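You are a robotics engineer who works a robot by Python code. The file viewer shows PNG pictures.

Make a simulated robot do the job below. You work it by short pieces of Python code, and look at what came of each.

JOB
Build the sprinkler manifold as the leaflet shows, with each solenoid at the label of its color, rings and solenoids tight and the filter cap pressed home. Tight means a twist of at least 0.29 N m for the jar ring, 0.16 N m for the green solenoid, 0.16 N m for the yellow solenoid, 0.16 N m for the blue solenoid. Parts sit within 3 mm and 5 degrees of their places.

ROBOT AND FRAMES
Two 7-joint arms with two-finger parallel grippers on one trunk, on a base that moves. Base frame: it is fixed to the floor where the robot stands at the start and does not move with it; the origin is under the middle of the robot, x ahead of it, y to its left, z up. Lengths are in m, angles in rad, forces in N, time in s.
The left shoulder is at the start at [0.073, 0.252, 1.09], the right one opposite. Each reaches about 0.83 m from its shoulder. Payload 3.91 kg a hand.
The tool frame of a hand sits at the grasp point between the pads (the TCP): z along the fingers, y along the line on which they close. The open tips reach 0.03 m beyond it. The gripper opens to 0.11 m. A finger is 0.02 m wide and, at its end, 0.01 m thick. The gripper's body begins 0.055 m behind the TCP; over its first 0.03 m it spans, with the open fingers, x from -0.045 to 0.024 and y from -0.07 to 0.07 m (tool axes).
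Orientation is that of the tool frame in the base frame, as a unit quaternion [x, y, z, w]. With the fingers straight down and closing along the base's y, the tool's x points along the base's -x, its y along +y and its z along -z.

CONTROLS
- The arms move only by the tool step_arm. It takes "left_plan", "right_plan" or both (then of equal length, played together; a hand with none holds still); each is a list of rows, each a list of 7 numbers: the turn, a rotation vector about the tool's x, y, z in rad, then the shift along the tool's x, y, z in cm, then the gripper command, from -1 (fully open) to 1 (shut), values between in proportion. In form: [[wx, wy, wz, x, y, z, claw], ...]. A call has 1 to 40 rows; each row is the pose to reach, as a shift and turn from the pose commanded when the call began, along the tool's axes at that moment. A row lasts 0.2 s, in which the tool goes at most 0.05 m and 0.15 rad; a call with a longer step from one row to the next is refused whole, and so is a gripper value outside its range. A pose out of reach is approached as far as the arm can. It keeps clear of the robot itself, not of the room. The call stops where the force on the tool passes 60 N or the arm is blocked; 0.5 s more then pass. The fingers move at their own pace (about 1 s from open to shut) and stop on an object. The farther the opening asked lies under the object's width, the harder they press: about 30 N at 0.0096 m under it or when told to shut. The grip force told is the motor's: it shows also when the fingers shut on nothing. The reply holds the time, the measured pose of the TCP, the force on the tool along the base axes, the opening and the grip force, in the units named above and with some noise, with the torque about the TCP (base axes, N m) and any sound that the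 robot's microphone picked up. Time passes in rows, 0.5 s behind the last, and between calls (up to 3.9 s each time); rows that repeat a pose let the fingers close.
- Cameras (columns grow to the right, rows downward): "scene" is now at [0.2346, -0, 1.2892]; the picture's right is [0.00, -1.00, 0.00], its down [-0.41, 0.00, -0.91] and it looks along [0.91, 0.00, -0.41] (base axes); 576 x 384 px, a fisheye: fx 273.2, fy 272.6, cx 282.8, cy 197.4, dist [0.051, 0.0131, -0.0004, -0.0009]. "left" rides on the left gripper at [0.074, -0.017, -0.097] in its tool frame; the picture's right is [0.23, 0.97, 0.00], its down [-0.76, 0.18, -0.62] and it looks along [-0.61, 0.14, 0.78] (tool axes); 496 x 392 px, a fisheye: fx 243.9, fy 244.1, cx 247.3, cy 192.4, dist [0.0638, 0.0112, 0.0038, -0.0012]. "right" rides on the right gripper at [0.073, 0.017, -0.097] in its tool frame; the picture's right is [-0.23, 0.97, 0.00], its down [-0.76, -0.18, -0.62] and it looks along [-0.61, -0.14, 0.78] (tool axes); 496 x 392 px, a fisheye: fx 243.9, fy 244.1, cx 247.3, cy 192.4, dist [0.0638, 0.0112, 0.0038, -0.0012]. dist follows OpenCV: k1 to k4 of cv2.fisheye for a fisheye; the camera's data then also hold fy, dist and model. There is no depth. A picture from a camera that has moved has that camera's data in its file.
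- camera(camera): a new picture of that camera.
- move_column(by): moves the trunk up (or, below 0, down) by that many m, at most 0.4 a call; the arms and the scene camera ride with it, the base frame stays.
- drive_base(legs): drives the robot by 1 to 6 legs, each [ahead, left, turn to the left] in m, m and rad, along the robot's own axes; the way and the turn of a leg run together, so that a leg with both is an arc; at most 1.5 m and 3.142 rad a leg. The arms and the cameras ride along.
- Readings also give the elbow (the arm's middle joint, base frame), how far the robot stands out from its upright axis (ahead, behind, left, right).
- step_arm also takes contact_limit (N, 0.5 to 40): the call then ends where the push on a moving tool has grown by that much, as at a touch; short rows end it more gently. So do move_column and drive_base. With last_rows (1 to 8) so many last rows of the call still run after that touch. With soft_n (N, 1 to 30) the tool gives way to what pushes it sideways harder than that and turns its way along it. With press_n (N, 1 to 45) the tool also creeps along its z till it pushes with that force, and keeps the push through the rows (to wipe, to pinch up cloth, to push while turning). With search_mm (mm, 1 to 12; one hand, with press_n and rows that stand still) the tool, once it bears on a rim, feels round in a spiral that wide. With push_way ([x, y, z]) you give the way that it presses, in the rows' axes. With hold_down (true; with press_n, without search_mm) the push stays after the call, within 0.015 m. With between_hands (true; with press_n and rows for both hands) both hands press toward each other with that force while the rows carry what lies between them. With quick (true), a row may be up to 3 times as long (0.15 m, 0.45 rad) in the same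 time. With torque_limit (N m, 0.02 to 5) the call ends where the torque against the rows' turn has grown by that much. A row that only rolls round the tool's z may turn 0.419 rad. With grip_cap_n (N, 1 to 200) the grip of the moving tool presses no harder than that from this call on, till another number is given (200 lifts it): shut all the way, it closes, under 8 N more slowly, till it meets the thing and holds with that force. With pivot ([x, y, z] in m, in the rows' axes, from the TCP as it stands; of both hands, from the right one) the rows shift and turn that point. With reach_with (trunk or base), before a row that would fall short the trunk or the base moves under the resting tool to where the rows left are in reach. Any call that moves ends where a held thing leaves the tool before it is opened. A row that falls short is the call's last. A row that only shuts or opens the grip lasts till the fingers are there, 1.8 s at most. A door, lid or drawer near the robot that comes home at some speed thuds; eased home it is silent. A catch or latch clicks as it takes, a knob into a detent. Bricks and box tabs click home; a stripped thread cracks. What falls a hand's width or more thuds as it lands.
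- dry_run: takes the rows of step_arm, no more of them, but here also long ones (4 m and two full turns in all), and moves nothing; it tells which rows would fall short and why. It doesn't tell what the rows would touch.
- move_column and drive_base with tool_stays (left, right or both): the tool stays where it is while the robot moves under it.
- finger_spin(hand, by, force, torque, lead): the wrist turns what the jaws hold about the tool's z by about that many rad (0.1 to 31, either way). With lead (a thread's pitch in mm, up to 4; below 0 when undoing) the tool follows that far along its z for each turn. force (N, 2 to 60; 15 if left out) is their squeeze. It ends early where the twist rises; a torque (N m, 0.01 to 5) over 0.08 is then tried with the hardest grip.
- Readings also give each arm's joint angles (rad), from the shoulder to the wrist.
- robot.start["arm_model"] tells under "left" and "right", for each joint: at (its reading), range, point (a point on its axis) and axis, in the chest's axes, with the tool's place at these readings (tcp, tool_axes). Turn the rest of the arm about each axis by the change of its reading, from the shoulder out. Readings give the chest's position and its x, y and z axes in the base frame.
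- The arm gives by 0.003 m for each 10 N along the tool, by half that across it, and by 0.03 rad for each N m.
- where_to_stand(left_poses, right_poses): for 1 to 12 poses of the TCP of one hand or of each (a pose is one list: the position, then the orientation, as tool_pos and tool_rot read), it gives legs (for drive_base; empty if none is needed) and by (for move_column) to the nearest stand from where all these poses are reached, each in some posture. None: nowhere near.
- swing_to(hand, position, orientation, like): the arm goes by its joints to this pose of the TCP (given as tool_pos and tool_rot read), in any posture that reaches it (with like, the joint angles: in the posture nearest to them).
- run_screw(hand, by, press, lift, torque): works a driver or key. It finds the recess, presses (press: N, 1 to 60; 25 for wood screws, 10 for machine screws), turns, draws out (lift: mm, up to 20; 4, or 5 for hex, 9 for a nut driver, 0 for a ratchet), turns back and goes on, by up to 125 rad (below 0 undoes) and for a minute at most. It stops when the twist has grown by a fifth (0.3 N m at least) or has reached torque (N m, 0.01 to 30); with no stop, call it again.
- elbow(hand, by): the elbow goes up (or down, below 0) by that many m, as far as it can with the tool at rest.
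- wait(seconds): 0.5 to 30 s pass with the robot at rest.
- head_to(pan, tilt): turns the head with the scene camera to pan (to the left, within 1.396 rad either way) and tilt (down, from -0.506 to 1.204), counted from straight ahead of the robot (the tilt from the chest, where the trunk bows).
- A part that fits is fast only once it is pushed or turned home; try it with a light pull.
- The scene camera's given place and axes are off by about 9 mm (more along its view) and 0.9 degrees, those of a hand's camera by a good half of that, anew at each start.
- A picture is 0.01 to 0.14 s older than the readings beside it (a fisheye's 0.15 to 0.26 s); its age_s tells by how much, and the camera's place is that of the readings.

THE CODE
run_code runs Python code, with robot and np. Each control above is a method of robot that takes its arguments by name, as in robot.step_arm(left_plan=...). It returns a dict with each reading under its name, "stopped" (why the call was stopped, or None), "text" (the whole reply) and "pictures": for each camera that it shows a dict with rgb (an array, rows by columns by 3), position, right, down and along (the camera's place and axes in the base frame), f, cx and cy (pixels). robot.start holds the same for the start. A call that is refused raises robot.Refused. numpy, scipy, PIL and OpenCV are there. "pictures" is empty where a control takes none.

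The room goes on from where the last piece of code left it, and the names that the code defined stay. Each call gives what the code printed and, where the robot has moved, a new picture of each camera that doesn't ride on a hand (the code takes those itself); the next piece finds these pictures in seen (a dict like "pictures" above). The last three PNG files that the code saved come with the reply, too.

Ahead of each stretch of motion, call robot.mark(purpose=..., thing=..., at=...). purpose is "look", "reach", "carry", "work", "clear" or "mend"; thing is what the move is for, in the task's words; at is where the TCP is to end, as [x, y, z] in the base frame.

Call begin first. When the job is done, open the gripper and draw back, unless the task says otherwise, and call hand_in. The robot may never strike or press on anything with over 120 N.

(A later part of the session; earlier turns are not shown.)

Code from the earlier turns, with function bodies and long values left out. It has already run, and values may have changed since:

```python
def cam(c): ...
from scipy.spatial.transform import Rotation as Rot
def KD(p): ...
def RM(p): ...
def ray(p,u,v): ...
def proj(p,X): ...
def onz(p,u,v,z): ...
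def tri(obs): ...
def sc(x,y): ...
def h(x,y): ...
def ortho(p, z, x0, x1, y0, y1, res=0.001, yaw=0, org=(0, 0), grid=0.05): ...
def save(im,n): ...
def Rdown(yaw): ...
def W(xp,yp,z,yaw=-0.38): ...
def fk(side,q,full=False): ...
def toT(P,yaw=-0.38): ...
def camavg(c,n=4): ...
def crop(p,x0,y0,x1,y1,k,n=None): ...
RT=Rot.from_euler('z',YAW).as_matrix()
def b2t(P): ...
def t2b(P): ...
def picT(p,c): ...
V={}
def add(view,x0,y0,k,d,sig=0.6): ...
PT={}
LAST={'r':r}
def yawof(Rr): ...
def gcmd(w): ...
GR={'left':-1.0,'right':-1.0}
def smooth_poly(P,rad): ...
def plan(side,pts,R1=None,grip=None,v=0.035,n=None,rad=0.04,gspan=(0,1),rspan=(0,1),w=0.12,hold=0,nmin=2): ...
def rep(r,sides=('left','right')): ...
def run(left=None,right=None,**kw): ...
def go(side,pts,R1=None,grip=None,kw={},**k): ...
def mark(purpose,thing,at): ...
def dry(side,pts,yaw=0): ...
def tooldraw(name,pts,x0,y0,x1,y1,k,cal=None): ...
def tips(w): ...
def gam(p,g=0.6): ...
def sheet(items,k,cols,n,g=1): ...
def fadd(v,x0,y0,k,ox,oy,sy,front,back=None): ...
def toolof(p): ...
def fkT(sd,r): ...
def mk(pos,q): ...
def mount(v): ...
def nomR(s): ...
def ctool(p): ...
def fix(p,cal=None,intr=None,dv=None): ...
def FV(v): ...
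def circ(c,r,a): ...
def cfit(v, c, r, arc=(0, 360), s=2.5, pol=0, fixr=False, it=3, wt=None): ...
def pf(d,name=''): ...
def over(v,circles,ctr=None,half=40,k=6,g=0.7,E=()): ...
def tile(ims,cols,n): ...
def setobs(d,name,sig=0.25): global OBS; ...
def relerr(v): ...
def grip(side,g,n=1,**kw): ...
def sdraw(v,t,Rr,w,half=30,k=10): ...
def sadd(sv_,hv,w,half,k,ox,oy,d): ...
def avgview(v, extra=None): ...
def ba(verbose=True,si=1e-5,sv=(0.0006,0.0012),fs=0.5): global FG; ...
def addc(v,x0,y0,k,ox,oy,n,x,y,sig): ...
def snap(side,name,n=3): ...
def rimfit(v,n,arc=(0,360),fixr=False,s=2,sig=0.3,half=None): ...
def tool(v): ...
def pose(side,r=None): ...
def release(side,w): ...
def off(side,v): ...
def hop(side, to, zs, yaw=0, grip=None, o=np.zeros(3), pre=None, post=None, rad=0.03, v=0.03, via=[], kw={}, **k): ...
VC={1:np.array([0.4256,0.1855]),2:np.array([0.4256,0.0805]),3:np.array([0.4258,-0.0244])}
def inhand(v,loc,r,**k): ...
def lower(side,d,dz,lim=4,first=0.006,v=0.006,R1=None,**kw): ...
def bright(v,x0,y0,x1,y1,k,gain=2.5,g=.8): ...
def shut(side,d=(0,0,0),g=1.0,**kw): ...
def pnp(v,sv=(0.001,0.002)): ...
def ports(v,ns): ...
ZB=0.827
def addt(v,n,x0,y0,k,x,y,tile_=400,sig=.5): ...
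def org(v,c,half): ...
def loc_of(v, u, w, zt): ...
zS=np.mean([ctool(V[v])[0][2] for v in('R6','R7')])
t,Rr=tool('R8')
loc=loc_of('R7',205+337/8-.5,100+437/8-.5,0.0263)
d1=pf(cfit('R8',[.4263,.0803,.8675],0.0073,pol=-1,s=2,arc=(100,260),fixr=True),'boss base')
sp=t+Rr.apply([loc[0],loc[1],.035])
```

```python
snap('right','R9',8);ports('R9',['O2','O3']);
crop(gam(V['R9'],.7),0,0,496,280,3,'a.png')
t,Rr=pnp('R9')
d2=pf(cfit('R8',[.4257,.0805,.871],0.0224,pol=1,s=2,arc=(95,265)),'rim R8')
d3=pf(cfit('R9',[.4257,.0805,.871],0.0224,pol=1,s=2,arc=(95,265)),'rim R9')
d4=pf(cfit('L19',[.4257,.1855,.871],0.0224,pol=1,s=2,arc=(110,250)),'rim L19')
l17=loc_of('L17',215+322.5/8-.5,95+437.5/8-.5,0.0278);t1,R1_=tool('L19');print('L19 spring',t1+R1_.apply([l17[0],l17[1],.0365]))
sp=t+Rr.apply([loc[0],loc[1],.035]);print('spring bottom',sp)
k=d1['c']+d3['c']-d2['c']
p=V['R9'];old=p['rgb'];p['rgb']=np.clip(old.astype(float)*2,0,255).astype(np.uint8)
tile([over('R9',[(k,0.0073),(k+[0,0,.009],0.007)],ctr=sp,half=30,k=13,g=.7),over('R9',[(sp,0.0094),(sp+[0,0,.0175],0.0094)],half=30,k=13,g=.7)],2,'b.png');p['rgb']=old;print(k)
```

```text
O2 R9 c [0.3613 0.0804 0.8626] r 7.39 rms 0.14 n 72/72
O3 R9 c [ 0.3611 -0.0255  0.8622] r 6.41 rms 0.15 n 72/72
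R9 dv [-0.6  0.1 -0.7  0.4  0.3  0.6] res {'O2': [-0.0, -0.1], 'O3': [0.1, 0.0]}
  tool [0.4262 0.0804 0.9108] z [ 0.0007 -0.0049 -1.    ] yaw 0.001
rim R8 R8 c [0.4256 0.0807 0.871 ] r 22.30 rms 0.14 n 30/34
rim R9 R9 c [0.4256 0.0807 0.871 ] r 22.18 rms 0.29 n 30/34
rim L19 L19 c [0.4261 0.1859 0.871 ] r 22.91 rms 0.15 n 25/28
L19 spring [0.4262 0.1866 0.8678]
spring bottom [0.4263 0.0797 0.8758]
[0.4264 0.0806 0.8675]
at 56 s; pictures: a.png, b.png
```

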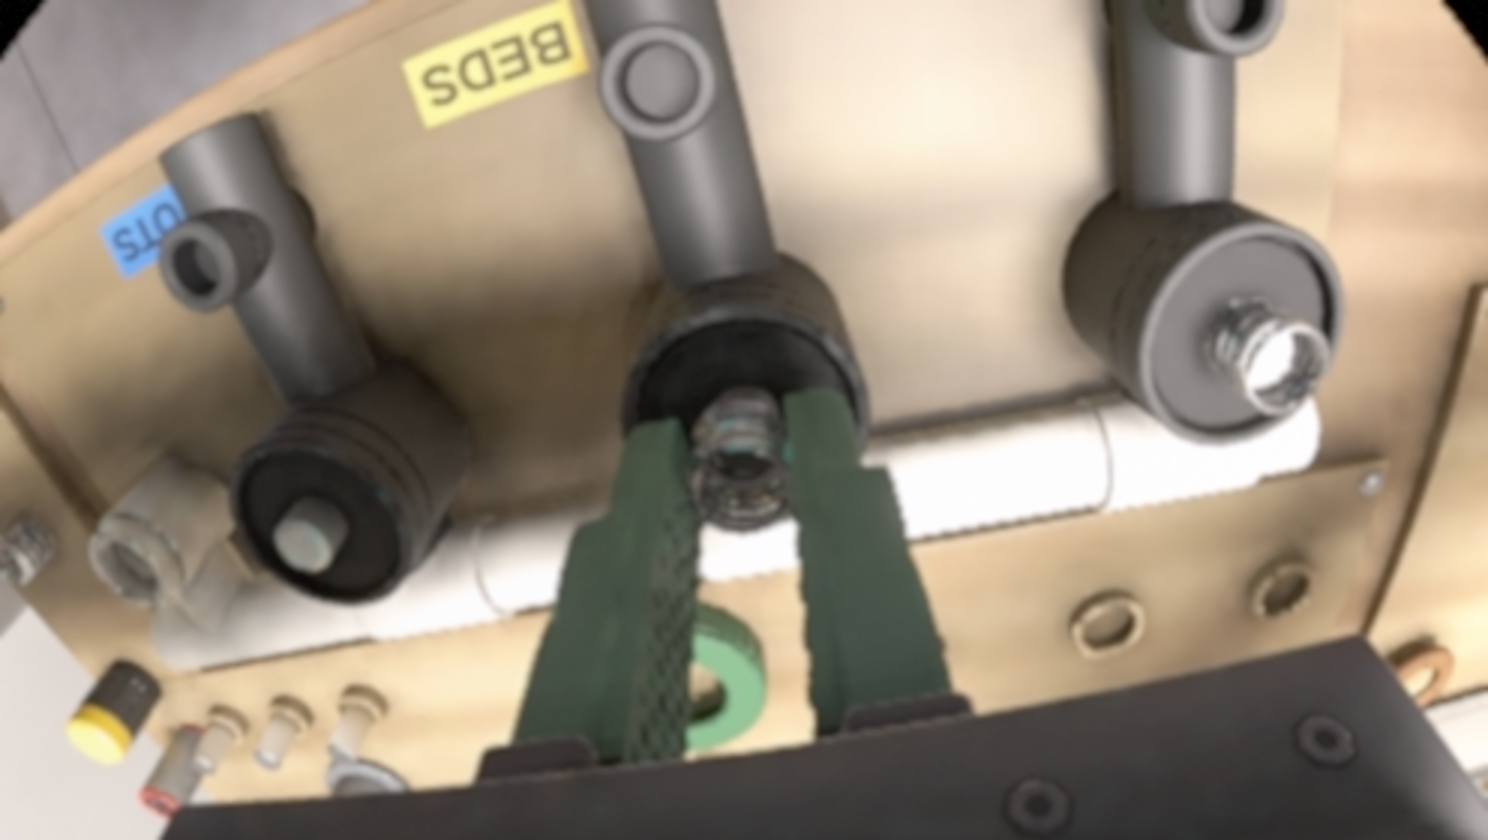

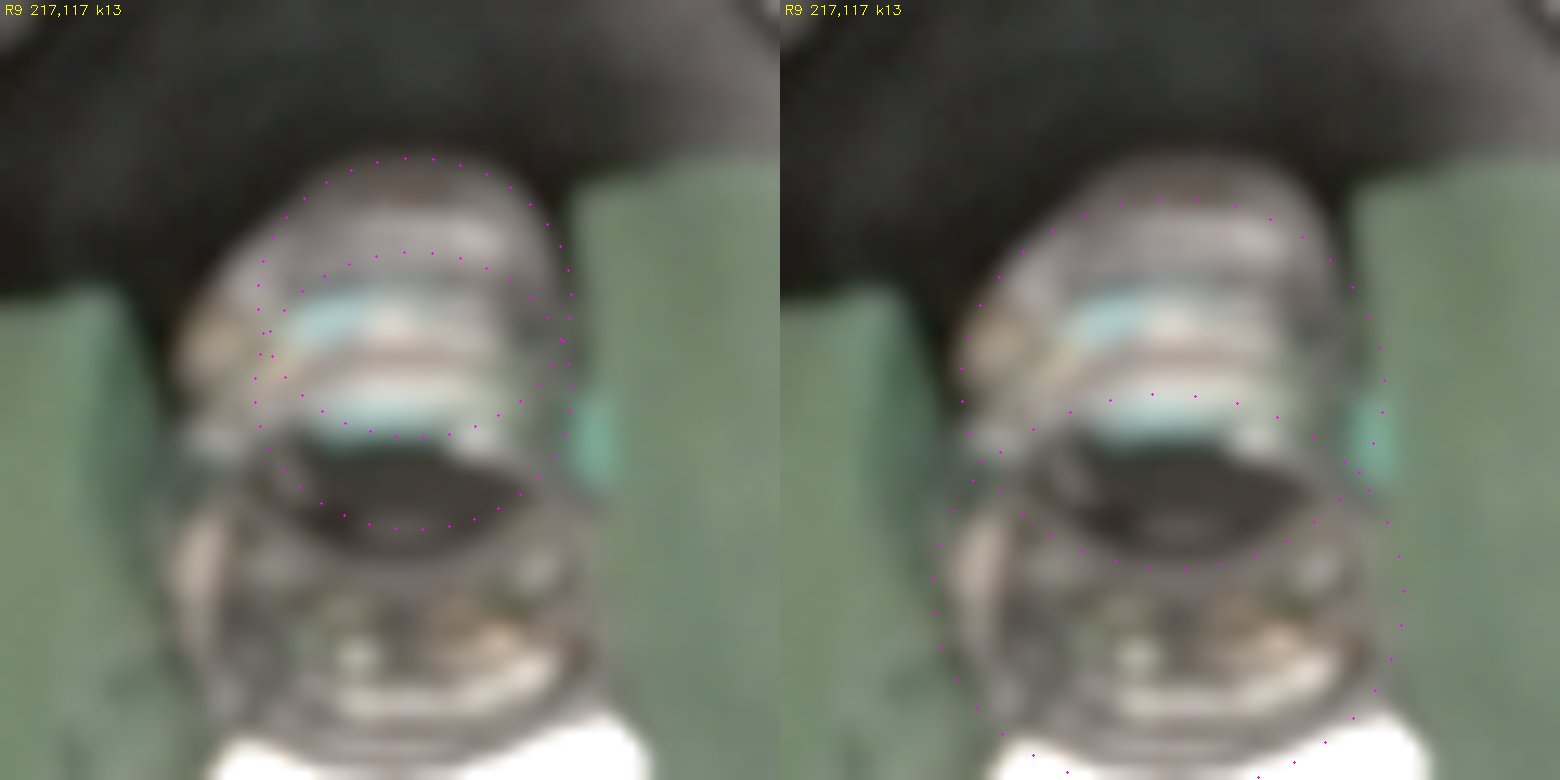

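```python
p0,_=pose('right');d=np.array([-0.0003,0.0013,0])
p0,R0_=pose('right')
def rows_from(side,ds,g=None):
    p0,R0_=pose(side);return [[0,0,0,*map(float,R0_.inv().apply(x)*100),GR[side] if g is None else g] for x in ds]
run(right=rows_from('right',[d+[0,0,0.0005],d+[0,0,-0.002],d+[0,0,-0.005],d+[0,0,-0.008],d+[0,0,-0.012]]),contact_limit=4)
snap('right','R10');print(ctool(V['R10'])[0])
tile([bright('R9',195,90,300,195,7,2),bright('R10',195,90,300,195,7,2)],2,'b.png')
```

```text
right p [0.4259 0.082  0.9128] yaw 0.001 tilt [ 0.0032 -0.0054] F [ 1.  -0.2 -0.8] T [0.   0.   0.01] w 0.0178 gf 14.4 q [2.093, 0.009, -1.593, 1.616, -1.564, 1.553, -1.536]
   {'stopped': "stopped in row 4 (right hand): the force on the tool changed by as much as was asked; the commanded pose now lies on the row's line, as far along as the tool got", 't': 57.6, "right joints allow a turn about the tool's z of": [4.538, -1.396], 'stopped in row 4 (right hand)': "the force on the tool changed by as much as was asked; the commanded pose now lies on the row's line, as far along as the tool got"} {}
[0.4263 0.0815 0.9121]
at 58 s; pictures: scene, b.png
```

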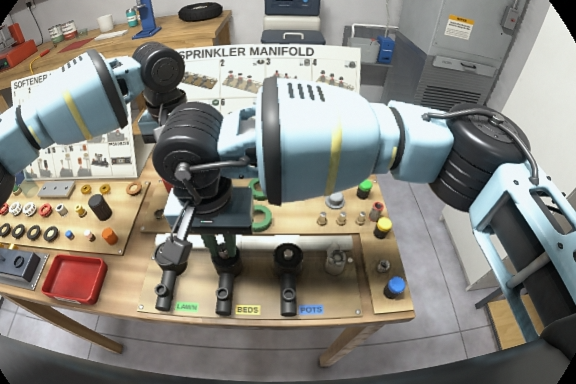

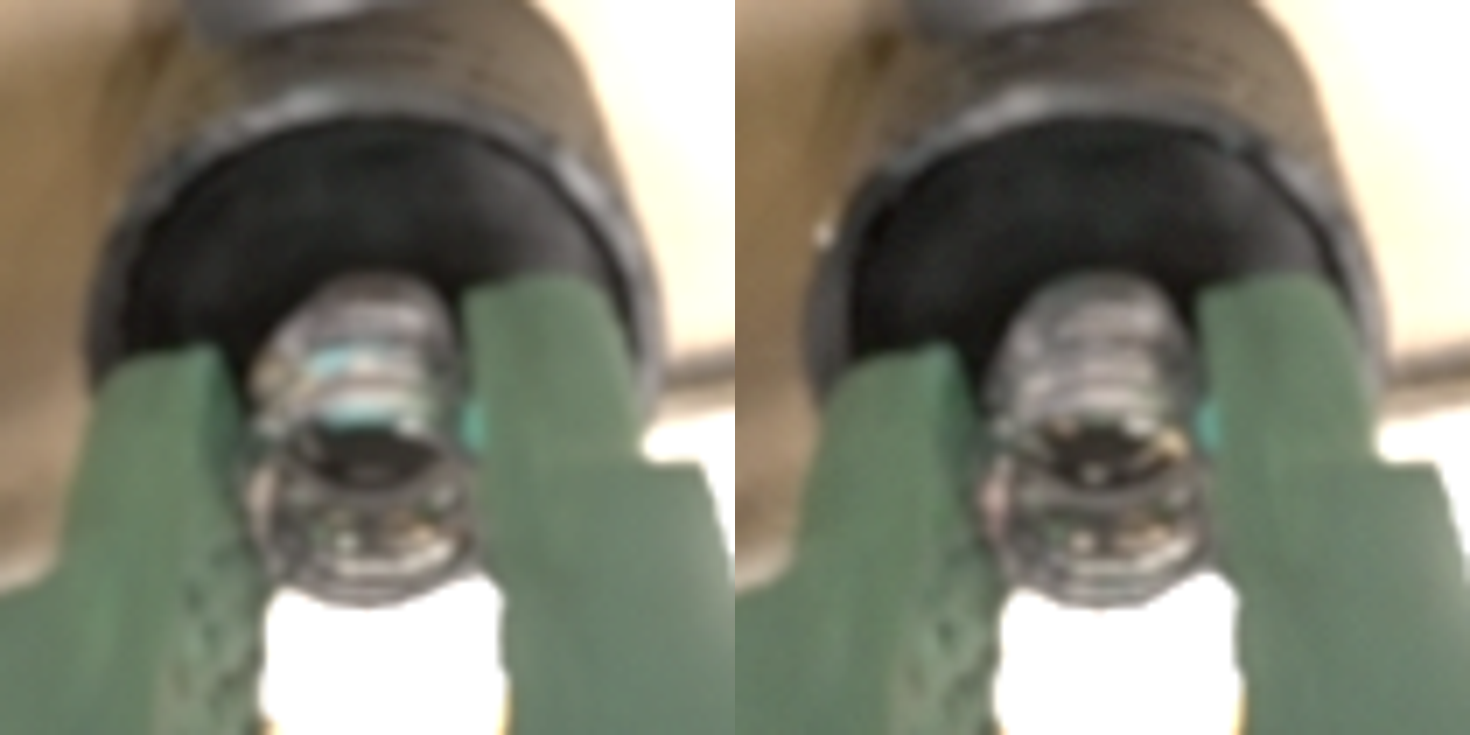

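```python
snap('right','R10',16);ports('R10',['O2','O3']);t,Rr=pnp('R10')
tile([bright('R7',225,122,272,185,15,1.3),bright('R10',225,122,272,185,15,2.2),bright('L17',232,116,279,179,15,1.5),bright('L19',232,116,279,179,15,2.2)],2,'b.png')
sp=t+Rr.apply([loc[0],loc[1],.035]);print('spring bottom',sp)
p=FV('R10')
for nm,c,r_ in(('spring bottom outer',sp,.0094),('spring bottom inner',sp,.0078),('spring top outer',sp+[0,0,.0175],.0094),('spring top inner',sp+[0,0,.0175],.0078),('boss base',k,.0073),('boss top',k+[0,0,.0095],.0073)):
    U=proj(p,circ(c,r_,np.linspace(0,6.28,200)));print(nm,np.round((U[:,1].min()+.5-122)*15),np.round((U[:,1].max()+.5-122)*15),np.round((U[:,0].min()+.5-225)*15+705),np.round((U[:,0].max()+.5-225)*15+705))
```

```text
O2 R10 c [0.3606 0.0804 0.8626] r 7.41 rms 0.15 n 72/72
O3 R10 c [ 0.3604 -0.0257  0.8622] r 6.45 rms 0.15 n 69/72
R10 dv [ 0.1  0.1 -1.   0.5 -0.   0.7] res {'O2': [-0.0, -0.0], 'O3': [0.1, 0.0]}
  tool [0.4264 0.0816 0.9112] z [ 0.0022 -0.005  -1.    ] yaw 0.001
spring bottom [0.4266 0.0809 0.8762]
spring bottom outer 154.0 582.0 794.0 1283.0
spring bottom inner 192.0 548.0 836.0 1241.0
spring top outer 381.0 840.0 761.0 1305.0
spring top inner 423.0 804.0 808.0 1259.0
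boss base 106.0 427.0 852.0 1214.0
boss top 213.0 546.0 839.0 1221.0
at 58 s; pictures: b.png
```

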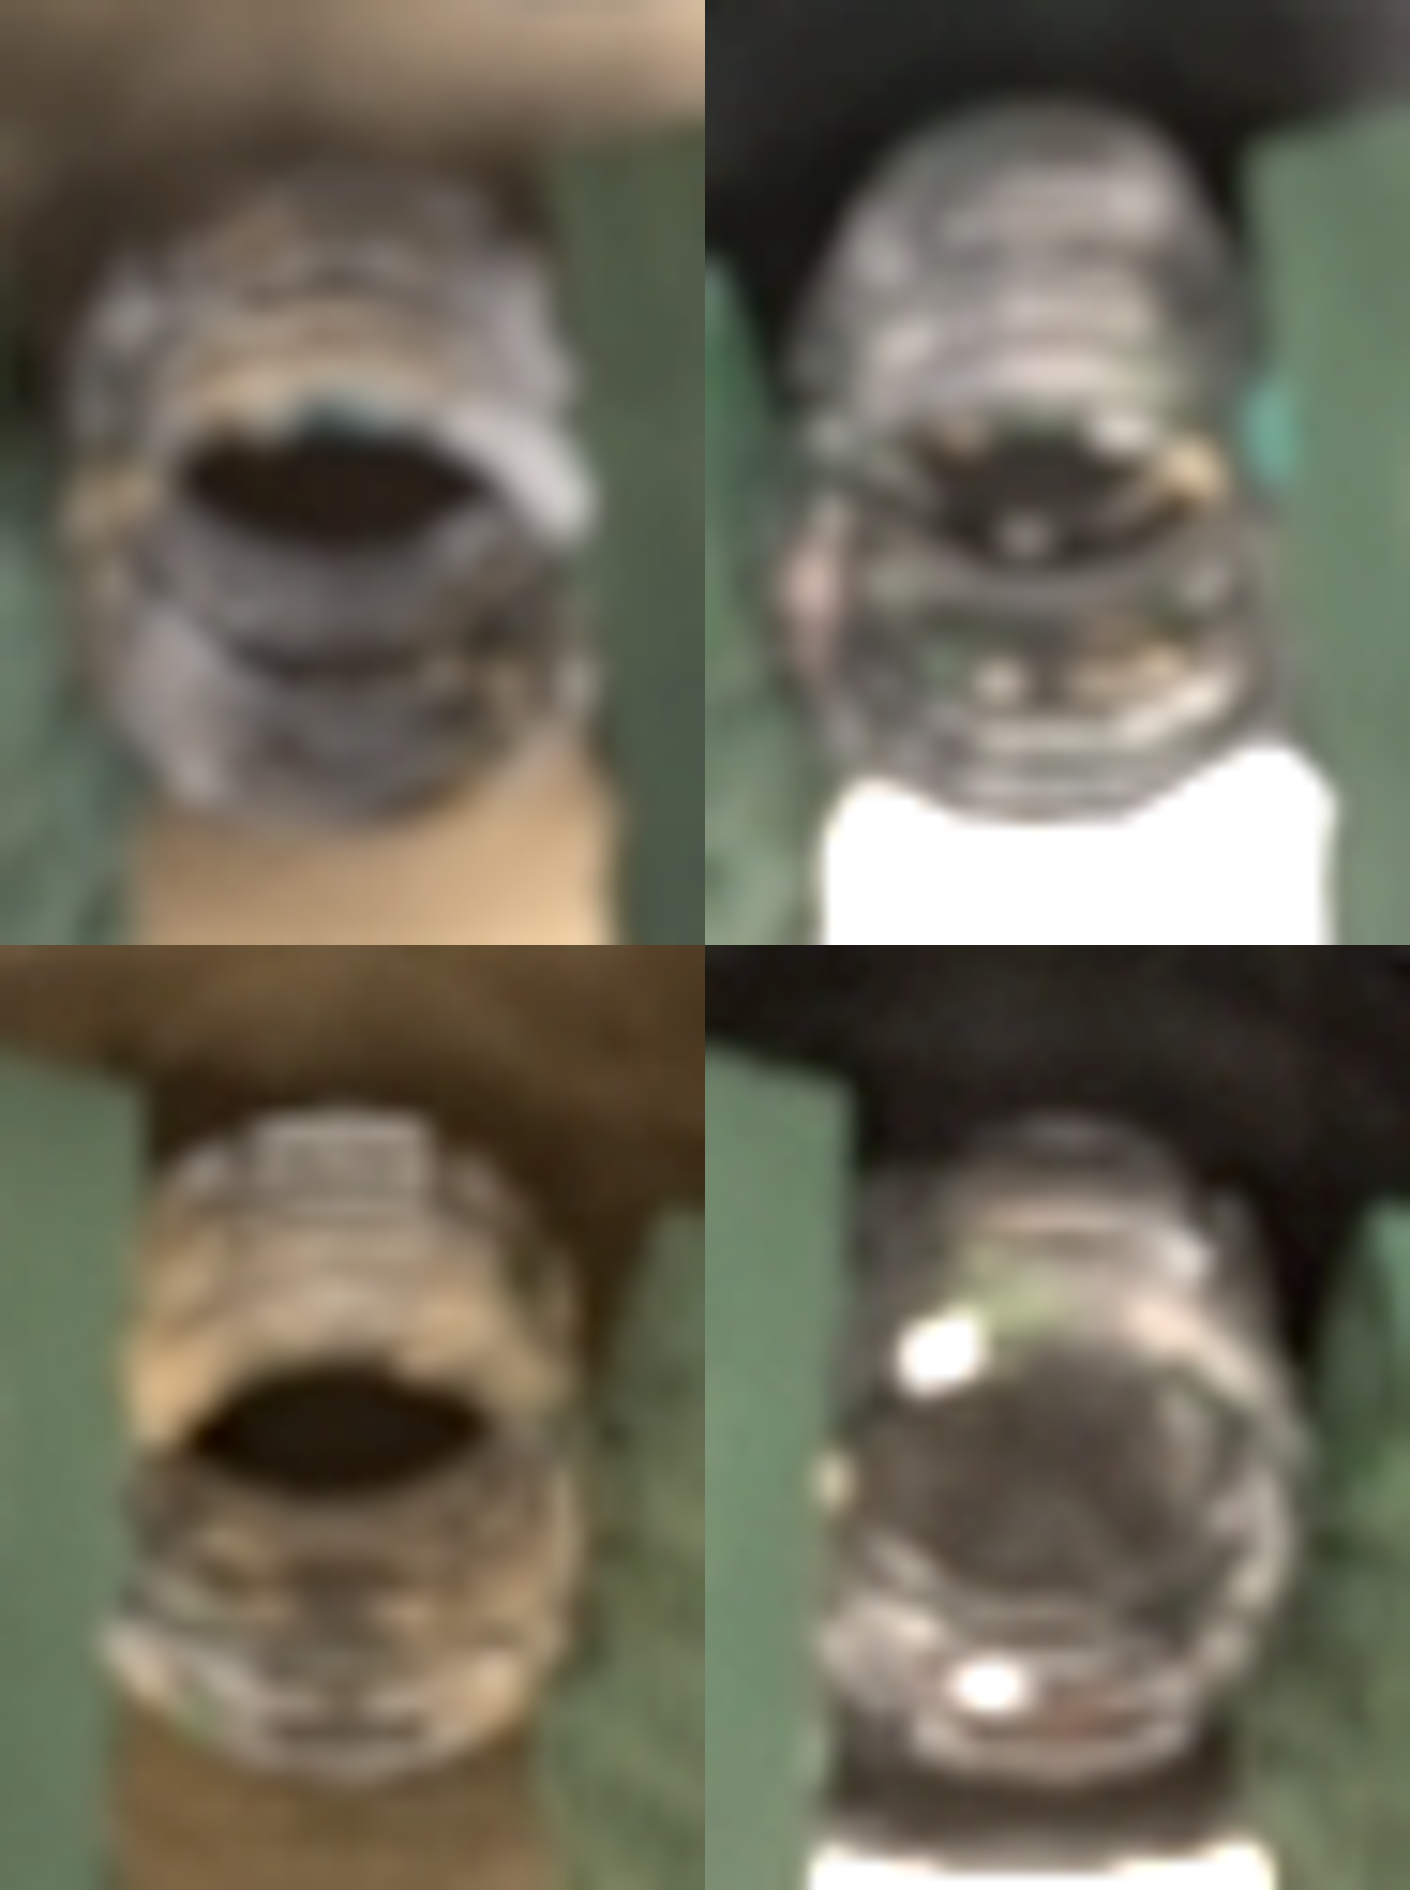

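```python
d=np.array([-0.0011,-0.0002,0])
run(right=rows_from('right',[d+[0,0,0.0003],d+[0,0,-0.002],d+[0,0,-0.0045],d+[0,0,-0.007],d+[0,0,-0.0095],d+[0,0,-0.012]]),contact_limit=4)
snap('right','R11');print(ctool(V['R11'])[0])
tile([bright('R10',195,90,300,195,7,2),bright('R11',195,90,300,195,7,2)],2,'b.png')
```

```text
right p [0.4259 0.0811 0.9113] yaw 0.001 tilt [ 0.0032 -0.0054] F [-0.1  0.7  0. ] T [-0.01 -0.    0.02] w 0.0178 gf 14.5 q [2.093, 0.009, -1.593, 1.618, -1.564, 1.553, -1.534]
   {'stopped': "stopped in row 4 (right hand): the force on the tool changed by as much as was asked; the commanded pose now lies on the row's line, as far along as the tool got", 't': 58.8, "right joints allow a turn about the tool's z of": [4.538, -1.396], 'stopped in row 4 (right hand)': "the force on the tool changed by as much as was asked; the commanded pose now lies on the row's line, as far along as the tool got"} {}
[0.426  0.0811 0.9118]
at 59 s; pictures: scene, b.png
```

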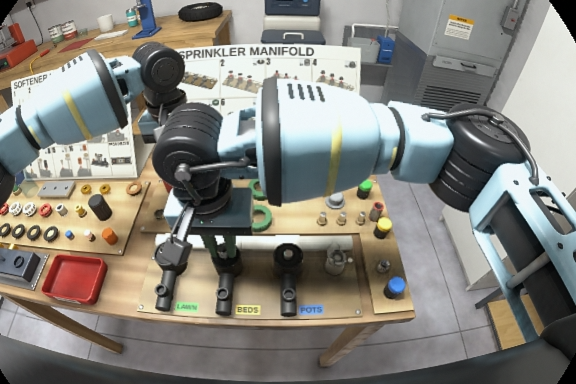

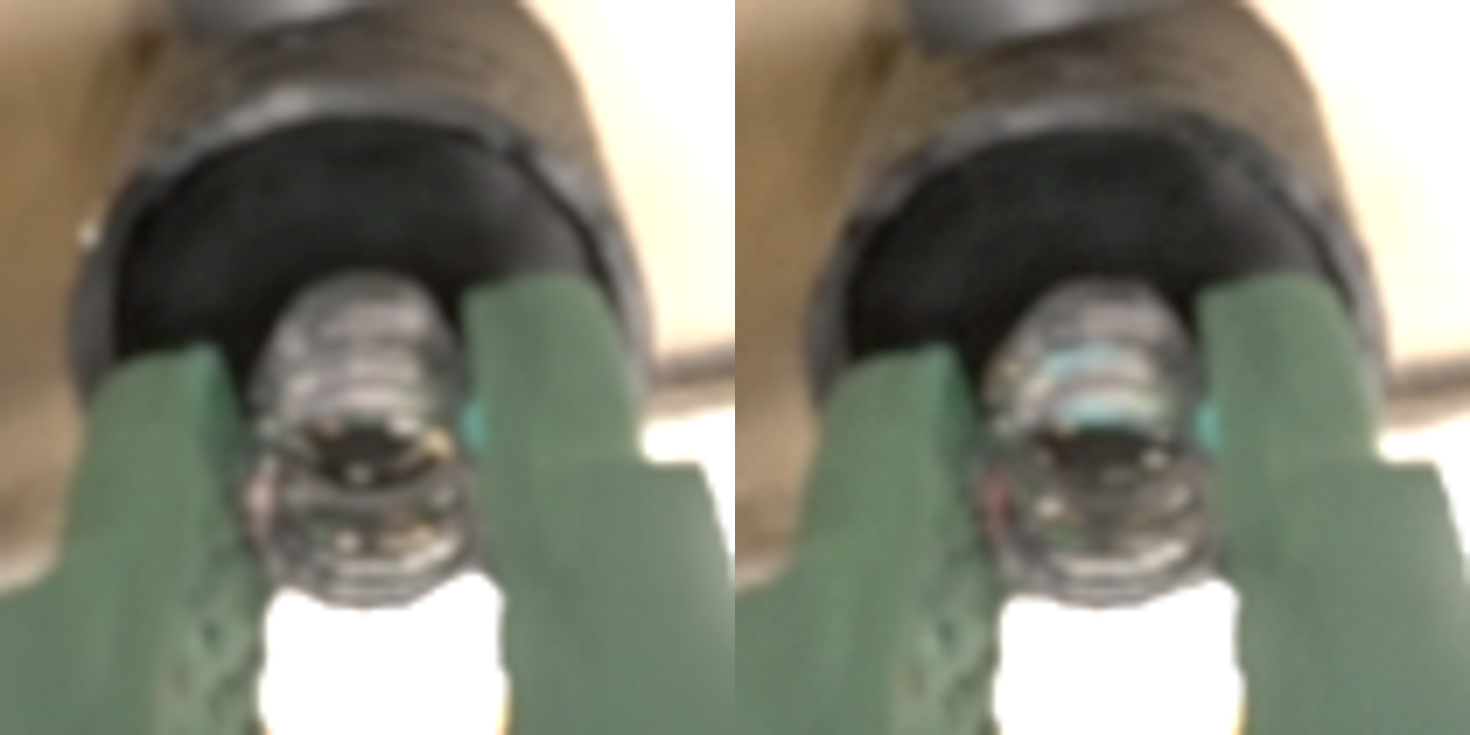

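```python
mark('carry','spring',[*VC[2],0.9025])
r=run(right=[[0,0,0,0,0,0,1.0]]*3,press_n=6,search_mm=2.5,grip_cap_n=25)
print(r['text'][-600:])
snap('right','R12');print(ctool(V['R12'])[0])
tile([bright('R11',195,90,300,195,7,2),bright('R12',195,90,300,195,7,2)],2,'b.png')
```

```text
right p [0.4245 0.0792 0.9025] yaw 0.023 tilt [0.007  0.0139] F [1.2 2.5 0.5] T [ 0.08 -0.03  0.  ] w 0.0169 gf 21.5 q [2.072, 0.03, -1.6, 1.641, -1.592, 1.525, -1.552]
   {'stopped': 'stopped in row 3 (right hand): it sank and bears again, or is held from two sides; the commanded pose is now the measured one', 't': 66.0, "right joints allow a turn about the tool's z of": [4.538, -1.396], 'the right tool went since the first touch': [-0.0012, -0.0028, -0.0005], 'stopped in row 3 (right hand)': 'it sank and bears again, or is held from two sides; the commanded pose is now the measured one'} {'left_mean force': [-0.07, -0.06, 0.01], 'right_mean force': [0.57, -0.57, 5.0]}
 -1.552]
right_elbow: [0.559, -0.217, 1.101]
right joints allow a turn about the tool's z of: [4.538, -1.396]
the right tool went since the first touch: [-0.0012, -0.0028, -0.0005]
trunk travel left (down, up): [-0.37, 0.144]
robot x, y, heading: [0.2875, 0.164, -0.432]
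stands out: [0.649, 0.301, 0.46, 0.311]
chest position: [0.3393, 0.1402, 1.1156]
chest axes: [[0.7912, -0.366, -0.4899], [0.4197, 0.9076, -0.0001], [0.4447, -0.2055, 0.8718]]
head pan, tilt: [0.0, 0.852]
stopped in row 3 (right hand): it sank and bears again, or is held from two sides; the commanded pose is now the measured one
[0.4254 0.0788 0.9023]
at 66 s; pictures: scene, b.png
```

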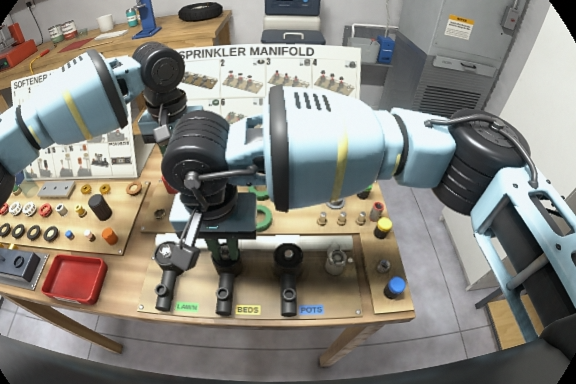

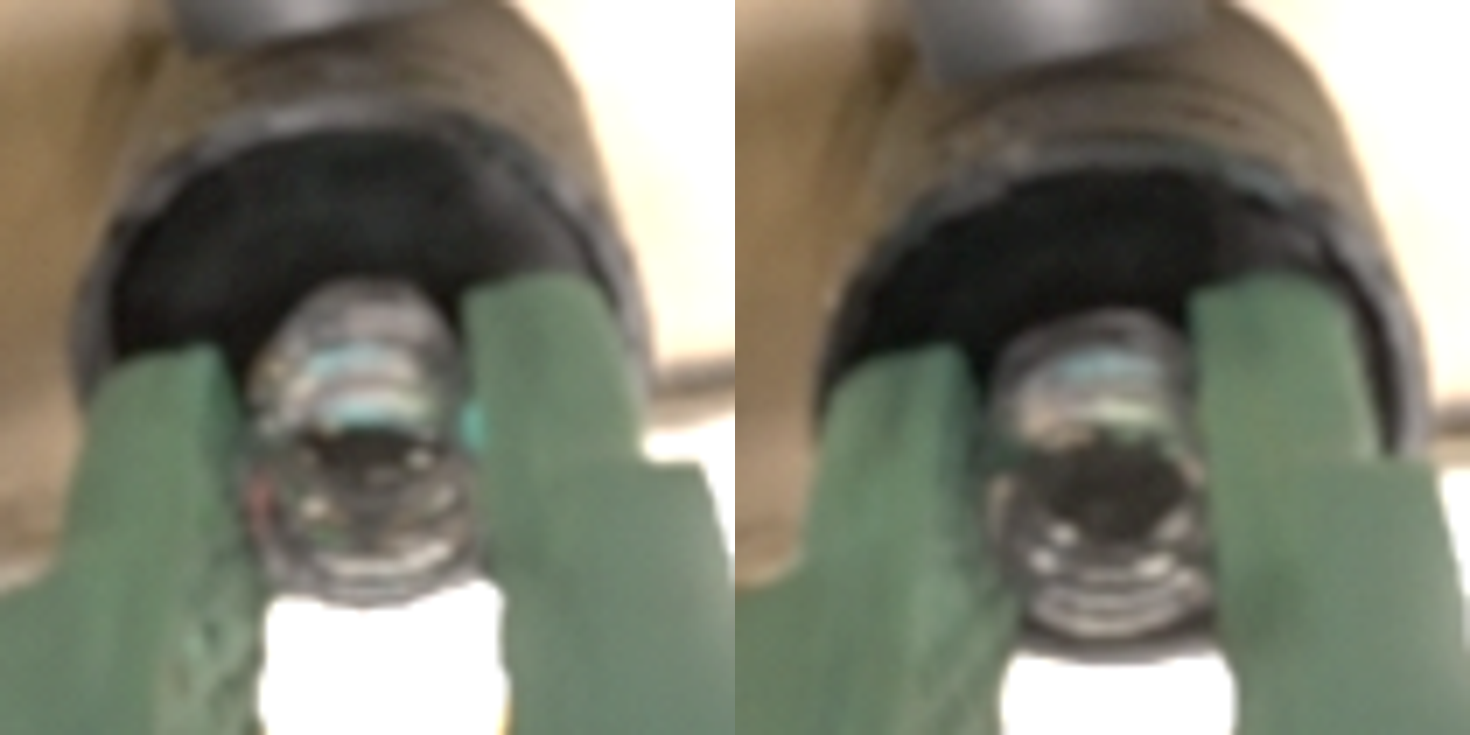

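```python
mark('clear','spring',pose('right')[0]);release('right',0.028)
mark('reach','spring',[*PT['Sp3'][:2],0.8625])
hop('right',[0.4165,-0.2003,0.895],0.945,0,gcmd(0.032),v=0.038)
snap('right','R13');snap('scene','S7')
t,Rr=tool('R13');print(t)
c=np.array([*PT['Sp3'][:2],ZB])
tile([over('R13',[(c,0.0096),(c+[0,0,.0175],0.0096)],half=36,k=10,g=0.7),np.array(crop(gam(V['S7'],.7),140,225,320,315,8))],2,'a.png')
```

```text
right p [0.4258 0.0829 0.9018] yaw 0.023 tilt [0.0072 0.0222] F [ 1.7 12.7 -0.3] T [ 0.4  -0.09 -0.08] w 0.0257 gf 0.1 q [2.072, 0.023, -1.6, 1.635, -1.593, 1.52, -1.552]
   {'stopped': None, 't': 66.7, "right joints allow a turn about the tool's z of": [4.538, -1.396]} {'left_mean force': [-0.29, 0.17, 0.02], 'right_mean force': [5.15, 6.78, -0.65]}
right p [ 0.4152 -0.2059  0.8996] yaw -0.004 tilt [ 0.0002 -0.0102] F [ 0.2 -0.1  1. ] T [-0.04 -0.01  0.05] w 0.0321 gf 0.0 q [2.035, 0.887, -1.573, 2.19, -1.621, 1.567, -1.834]
   {'stopped': None, 't': 69.7, "right joints allow a turn about the tool's z of": [4.712, -1.047]} {}
[ 0.4163 -0.2049  0.8993]
at 70 s; pictures: scene
```

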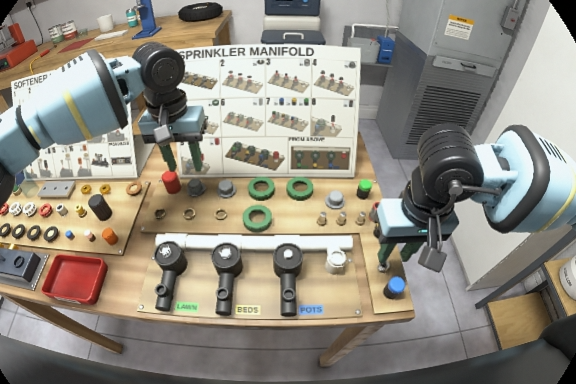

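```python
save(over('R13',[(c,0.0096),(c+[0,0,.0175],0.0096)],half=36,k=10,g=0.7),'a.png');crop(gam(V['S7'],.7),140,225,320,315,8,'b.png');crop(gam(V['R13'],.8),0,0,496,280,3,'c.png')
```

```text
at 70 s; pictures: a.png, b.png, c.png
```

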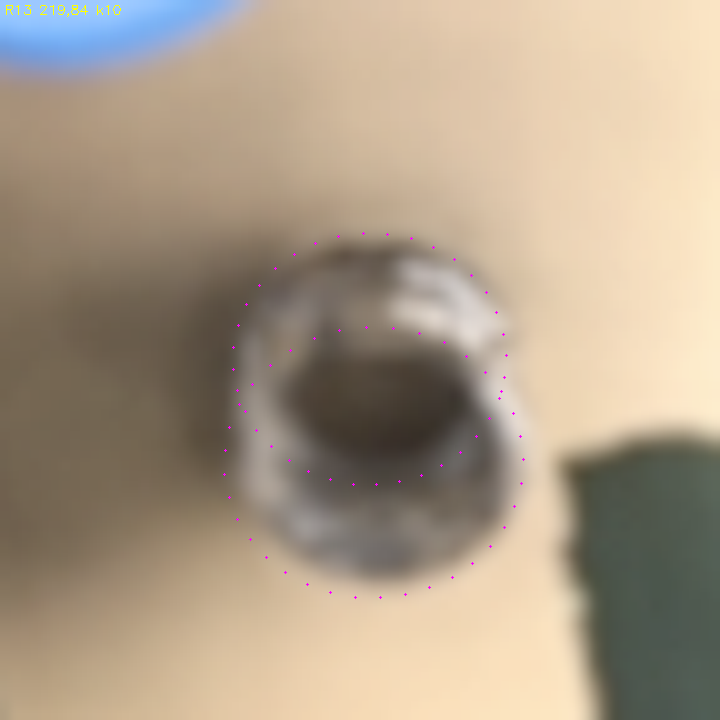

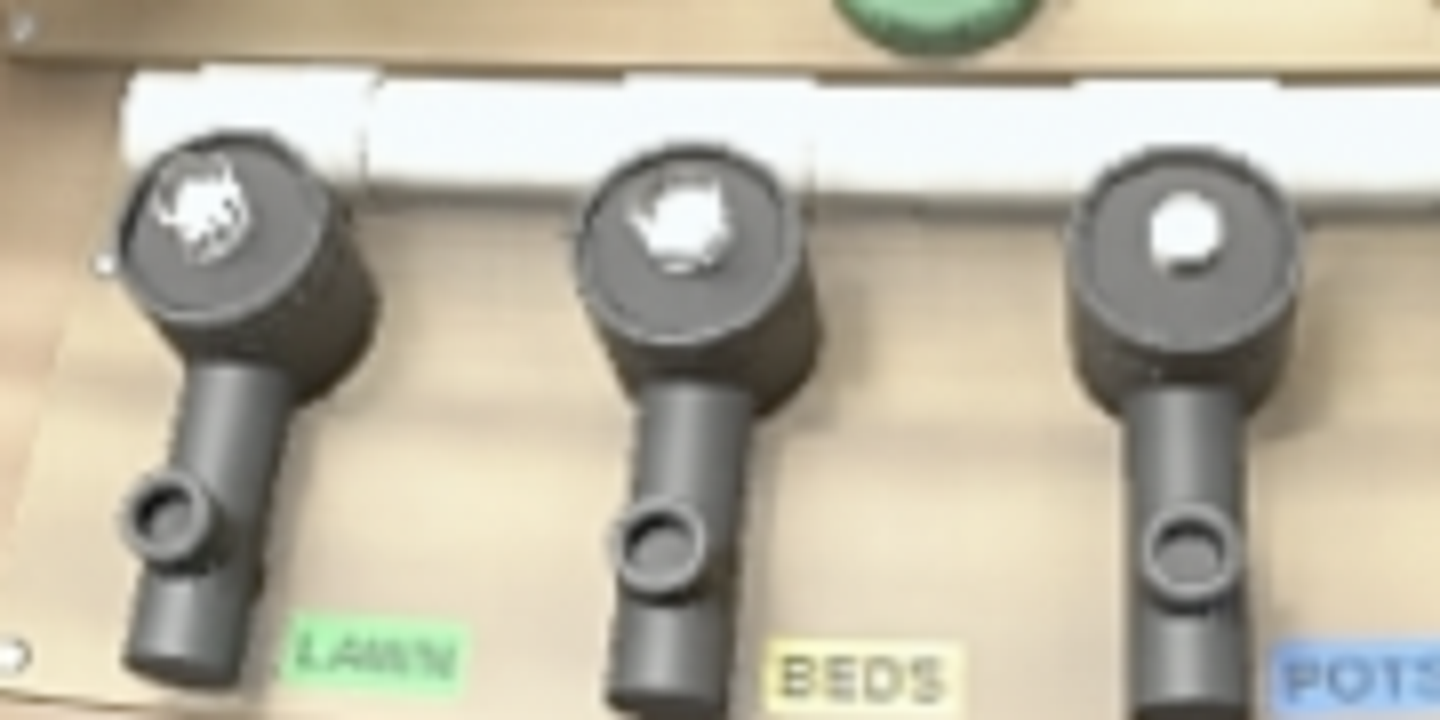

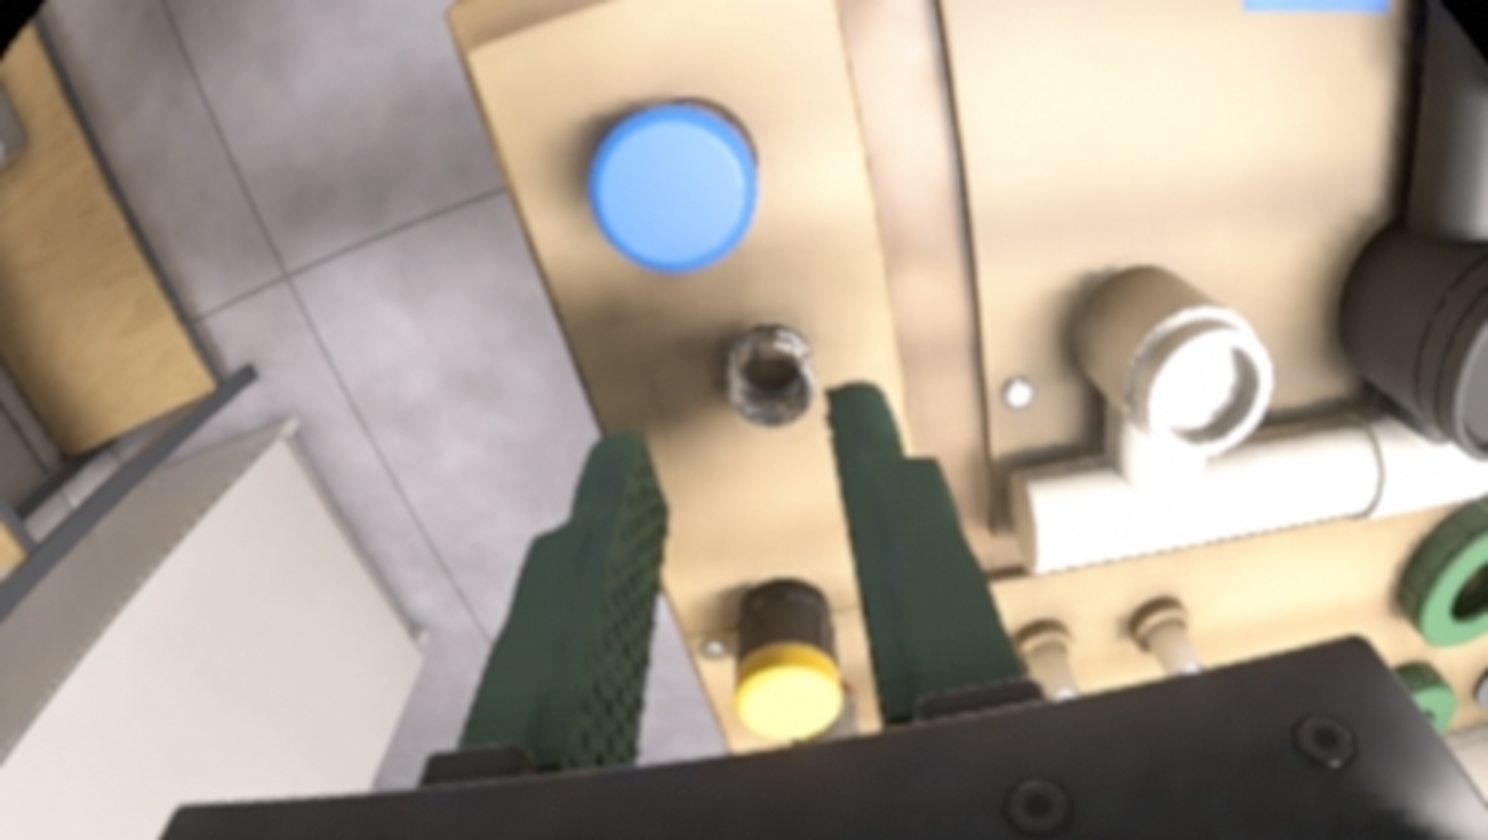

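```python
_pose=pose
def base(side):
    r=LAST['r'];p,Rr=pose(side);F=np.array(r[side+'_ft_force'])@RT;T=np.array(r[side+'_torque'])@RT
    if np.linalg.norm(F)>3 and not r.get('stopped'):
        p=p-F*[.0002,.0002,.00035];Rr=Rot.from_rotvec(-0.03*T)*Rr
    return p,Rr
import inspect
def plan(side,pts,R1=None,grip=None,v=0.035,n=None,rad=0.04,gspan=(0,1),rspan=(0,1),w=0.12,hold=0,nmin=2):
    p0,R0_=base(side)
    if R1 is None: R1=R0_
    elif np.isscalar(R1): R1=Rdown(R1)
    pts=np.atleast_2d(np.asarray(pts,float))
    Q=smooth_poly([p0]+list(pts),rad);d=np.r_[0,np.cumsum(np.linalg.norm(np.diff(Q,axis=0),axis=1))]
    rv=(R0_.inv()*R1).as_rotvec()
    if n is None: n=int(max(nmin,np.ceil(1.34*d[-1]/v),np.ceil(1.34*np.linalg.norm(rv)/w/(rspan[1]-rspan[0]))))
    t=np.arange(1,n+1)/n;a=0.25
    s=np.where(t<a,t*t/(2*a*(1-a)),np.where(t>1-a,1-(1-t)**2/(2*a*(1-a)),(t-a/2)/(1-a)))
    g0=GR[side];g1=g0 if grip is None else grip;rows=[]
    for si in s:
        P=np.array([np.interp(si*d[-1],d,Q[:,k]) for k in range(3)])
        fg=np.clip((si-gspan[0])/(gspan[1]-gspan[0]),0,1);fr=np.clip((si-rspan[0])/(rspan[1]-rspan[0]),0,1)
        rows.append([*map(float,rv*fr),*map(float,R0_.inv().apply(P-p0)*100),float(g0+(g1-g0)*fg)])
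    return rows+[rows[-1]]*hold
add('R13',0,0,3,dict(sBBR=(1018,392),blu=(674,188),yel=(789,703),sT2=(715,648),F=(1208,380)),0.45);pnp('R13')
c=onz(FV('R13'),219+377/10-.5,84+413/10-.5,ZB+0.0087);print(c)
tg=np.array([c[0],c[1],0.8648])-off('right','R13')
go('right',[tg+[0,0,0.02],tg],0,kw=dict(contact_limit=5),v=0.012,rad=0.005,rspan=(0,0.5))
assert not LAST['r']['stopped']
shut('right',grip_cap_n=15)
snap('right','R14');zS=ctool(V['R14'])[0][2];print(zS)
assert 0.016<LAST['r']['right_grip_width']<0.021 and LAST['r']['right_gripper_force']>8
mark('carry','spring',[*VC[3],0.906])
hop('right',[0.4258,-0.0244,0.928],0.94,0,v=0.035)
snap('right','R15',6);ports('R15',['O3'])
crop(gam(V['R15'],.7),0,0,496,280,3,'a.png')
tile([bright('R14',205,100,290,195,8,1.5),bright('R15',205,100,290,195,8,2)],2,'b.png')
```

```text
R13 dv [ 0.1 -1.   0.8  0.4  0.9 -2.6] res {'sBBR': [-0.1, -0.4], 'blu': [-0.1, -0.1], 'yel': [0.2, -0.2], 'sT2': [-0.6, -0.3], 'F': [0.3, 2.0]}
  tool [ 0.4163 -0.206   0.9   ] z [-0.0022 -0.0093 -1.    ] yaw -0.006
[ 0.4169 -0.2009  0.8357]
right p [ 0.4157 -0.2008  0.8643] yaw 0.005 tilt [-0.0011 -0.0043] F [-0.3  0.3  0.3] T [ 0.01 -0.02  0.  ] w 0.0321 gf 0.1 q [1.962, 0.871, -1.609, 2.176, -1.709, 1.511, -1.836]
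   {'stopped': None, 't': 71.7, "right joints allow a turn about the tool's z of": [4.887, -1.047]} {}
right p [ 0.4158 -0.2008  0.8645] yaw 0.005 tilt [-0.0011 -0.0043] F [-0.1 -0.   0.2] T [-0.02  0.    0.  ] w 0.0182 gf 14.0 q [1.962, 0.871, -1.609, 2.176, -1.709, 1.511, -1.836]
   {'stopped': None, 't': 72.9, "right joints allow a turn about the tool's z of": [4.887, -1.047]} {'left_mean force': [0.11, 0.14, -0.14], 'right_mean force': [0.0, -0.17, 0.14]}
0.8634872576838457
right p [ 0.4281 -0.024   0.9271] yaw -0.008 tilt [-0.0008  0.0039] F [-0.3  0.5 -0.5] T [-0.01 -0.    0.01] w 0.0182 gf 14.1 q [2.108, 0.328, -1.546, 1.899, -1.541, 1.592, -1.566]
   {'stopped': None, 't': 75.3, "right joints allow a turn about the tool's z of": [4.538, -1.396]} {}
O3 R15 c [ 0.3608 -0.0246  0.8622] r 7.24 rms 0.14 n 70/72
at 75 s; pictures: scene, a.png, b.png
```

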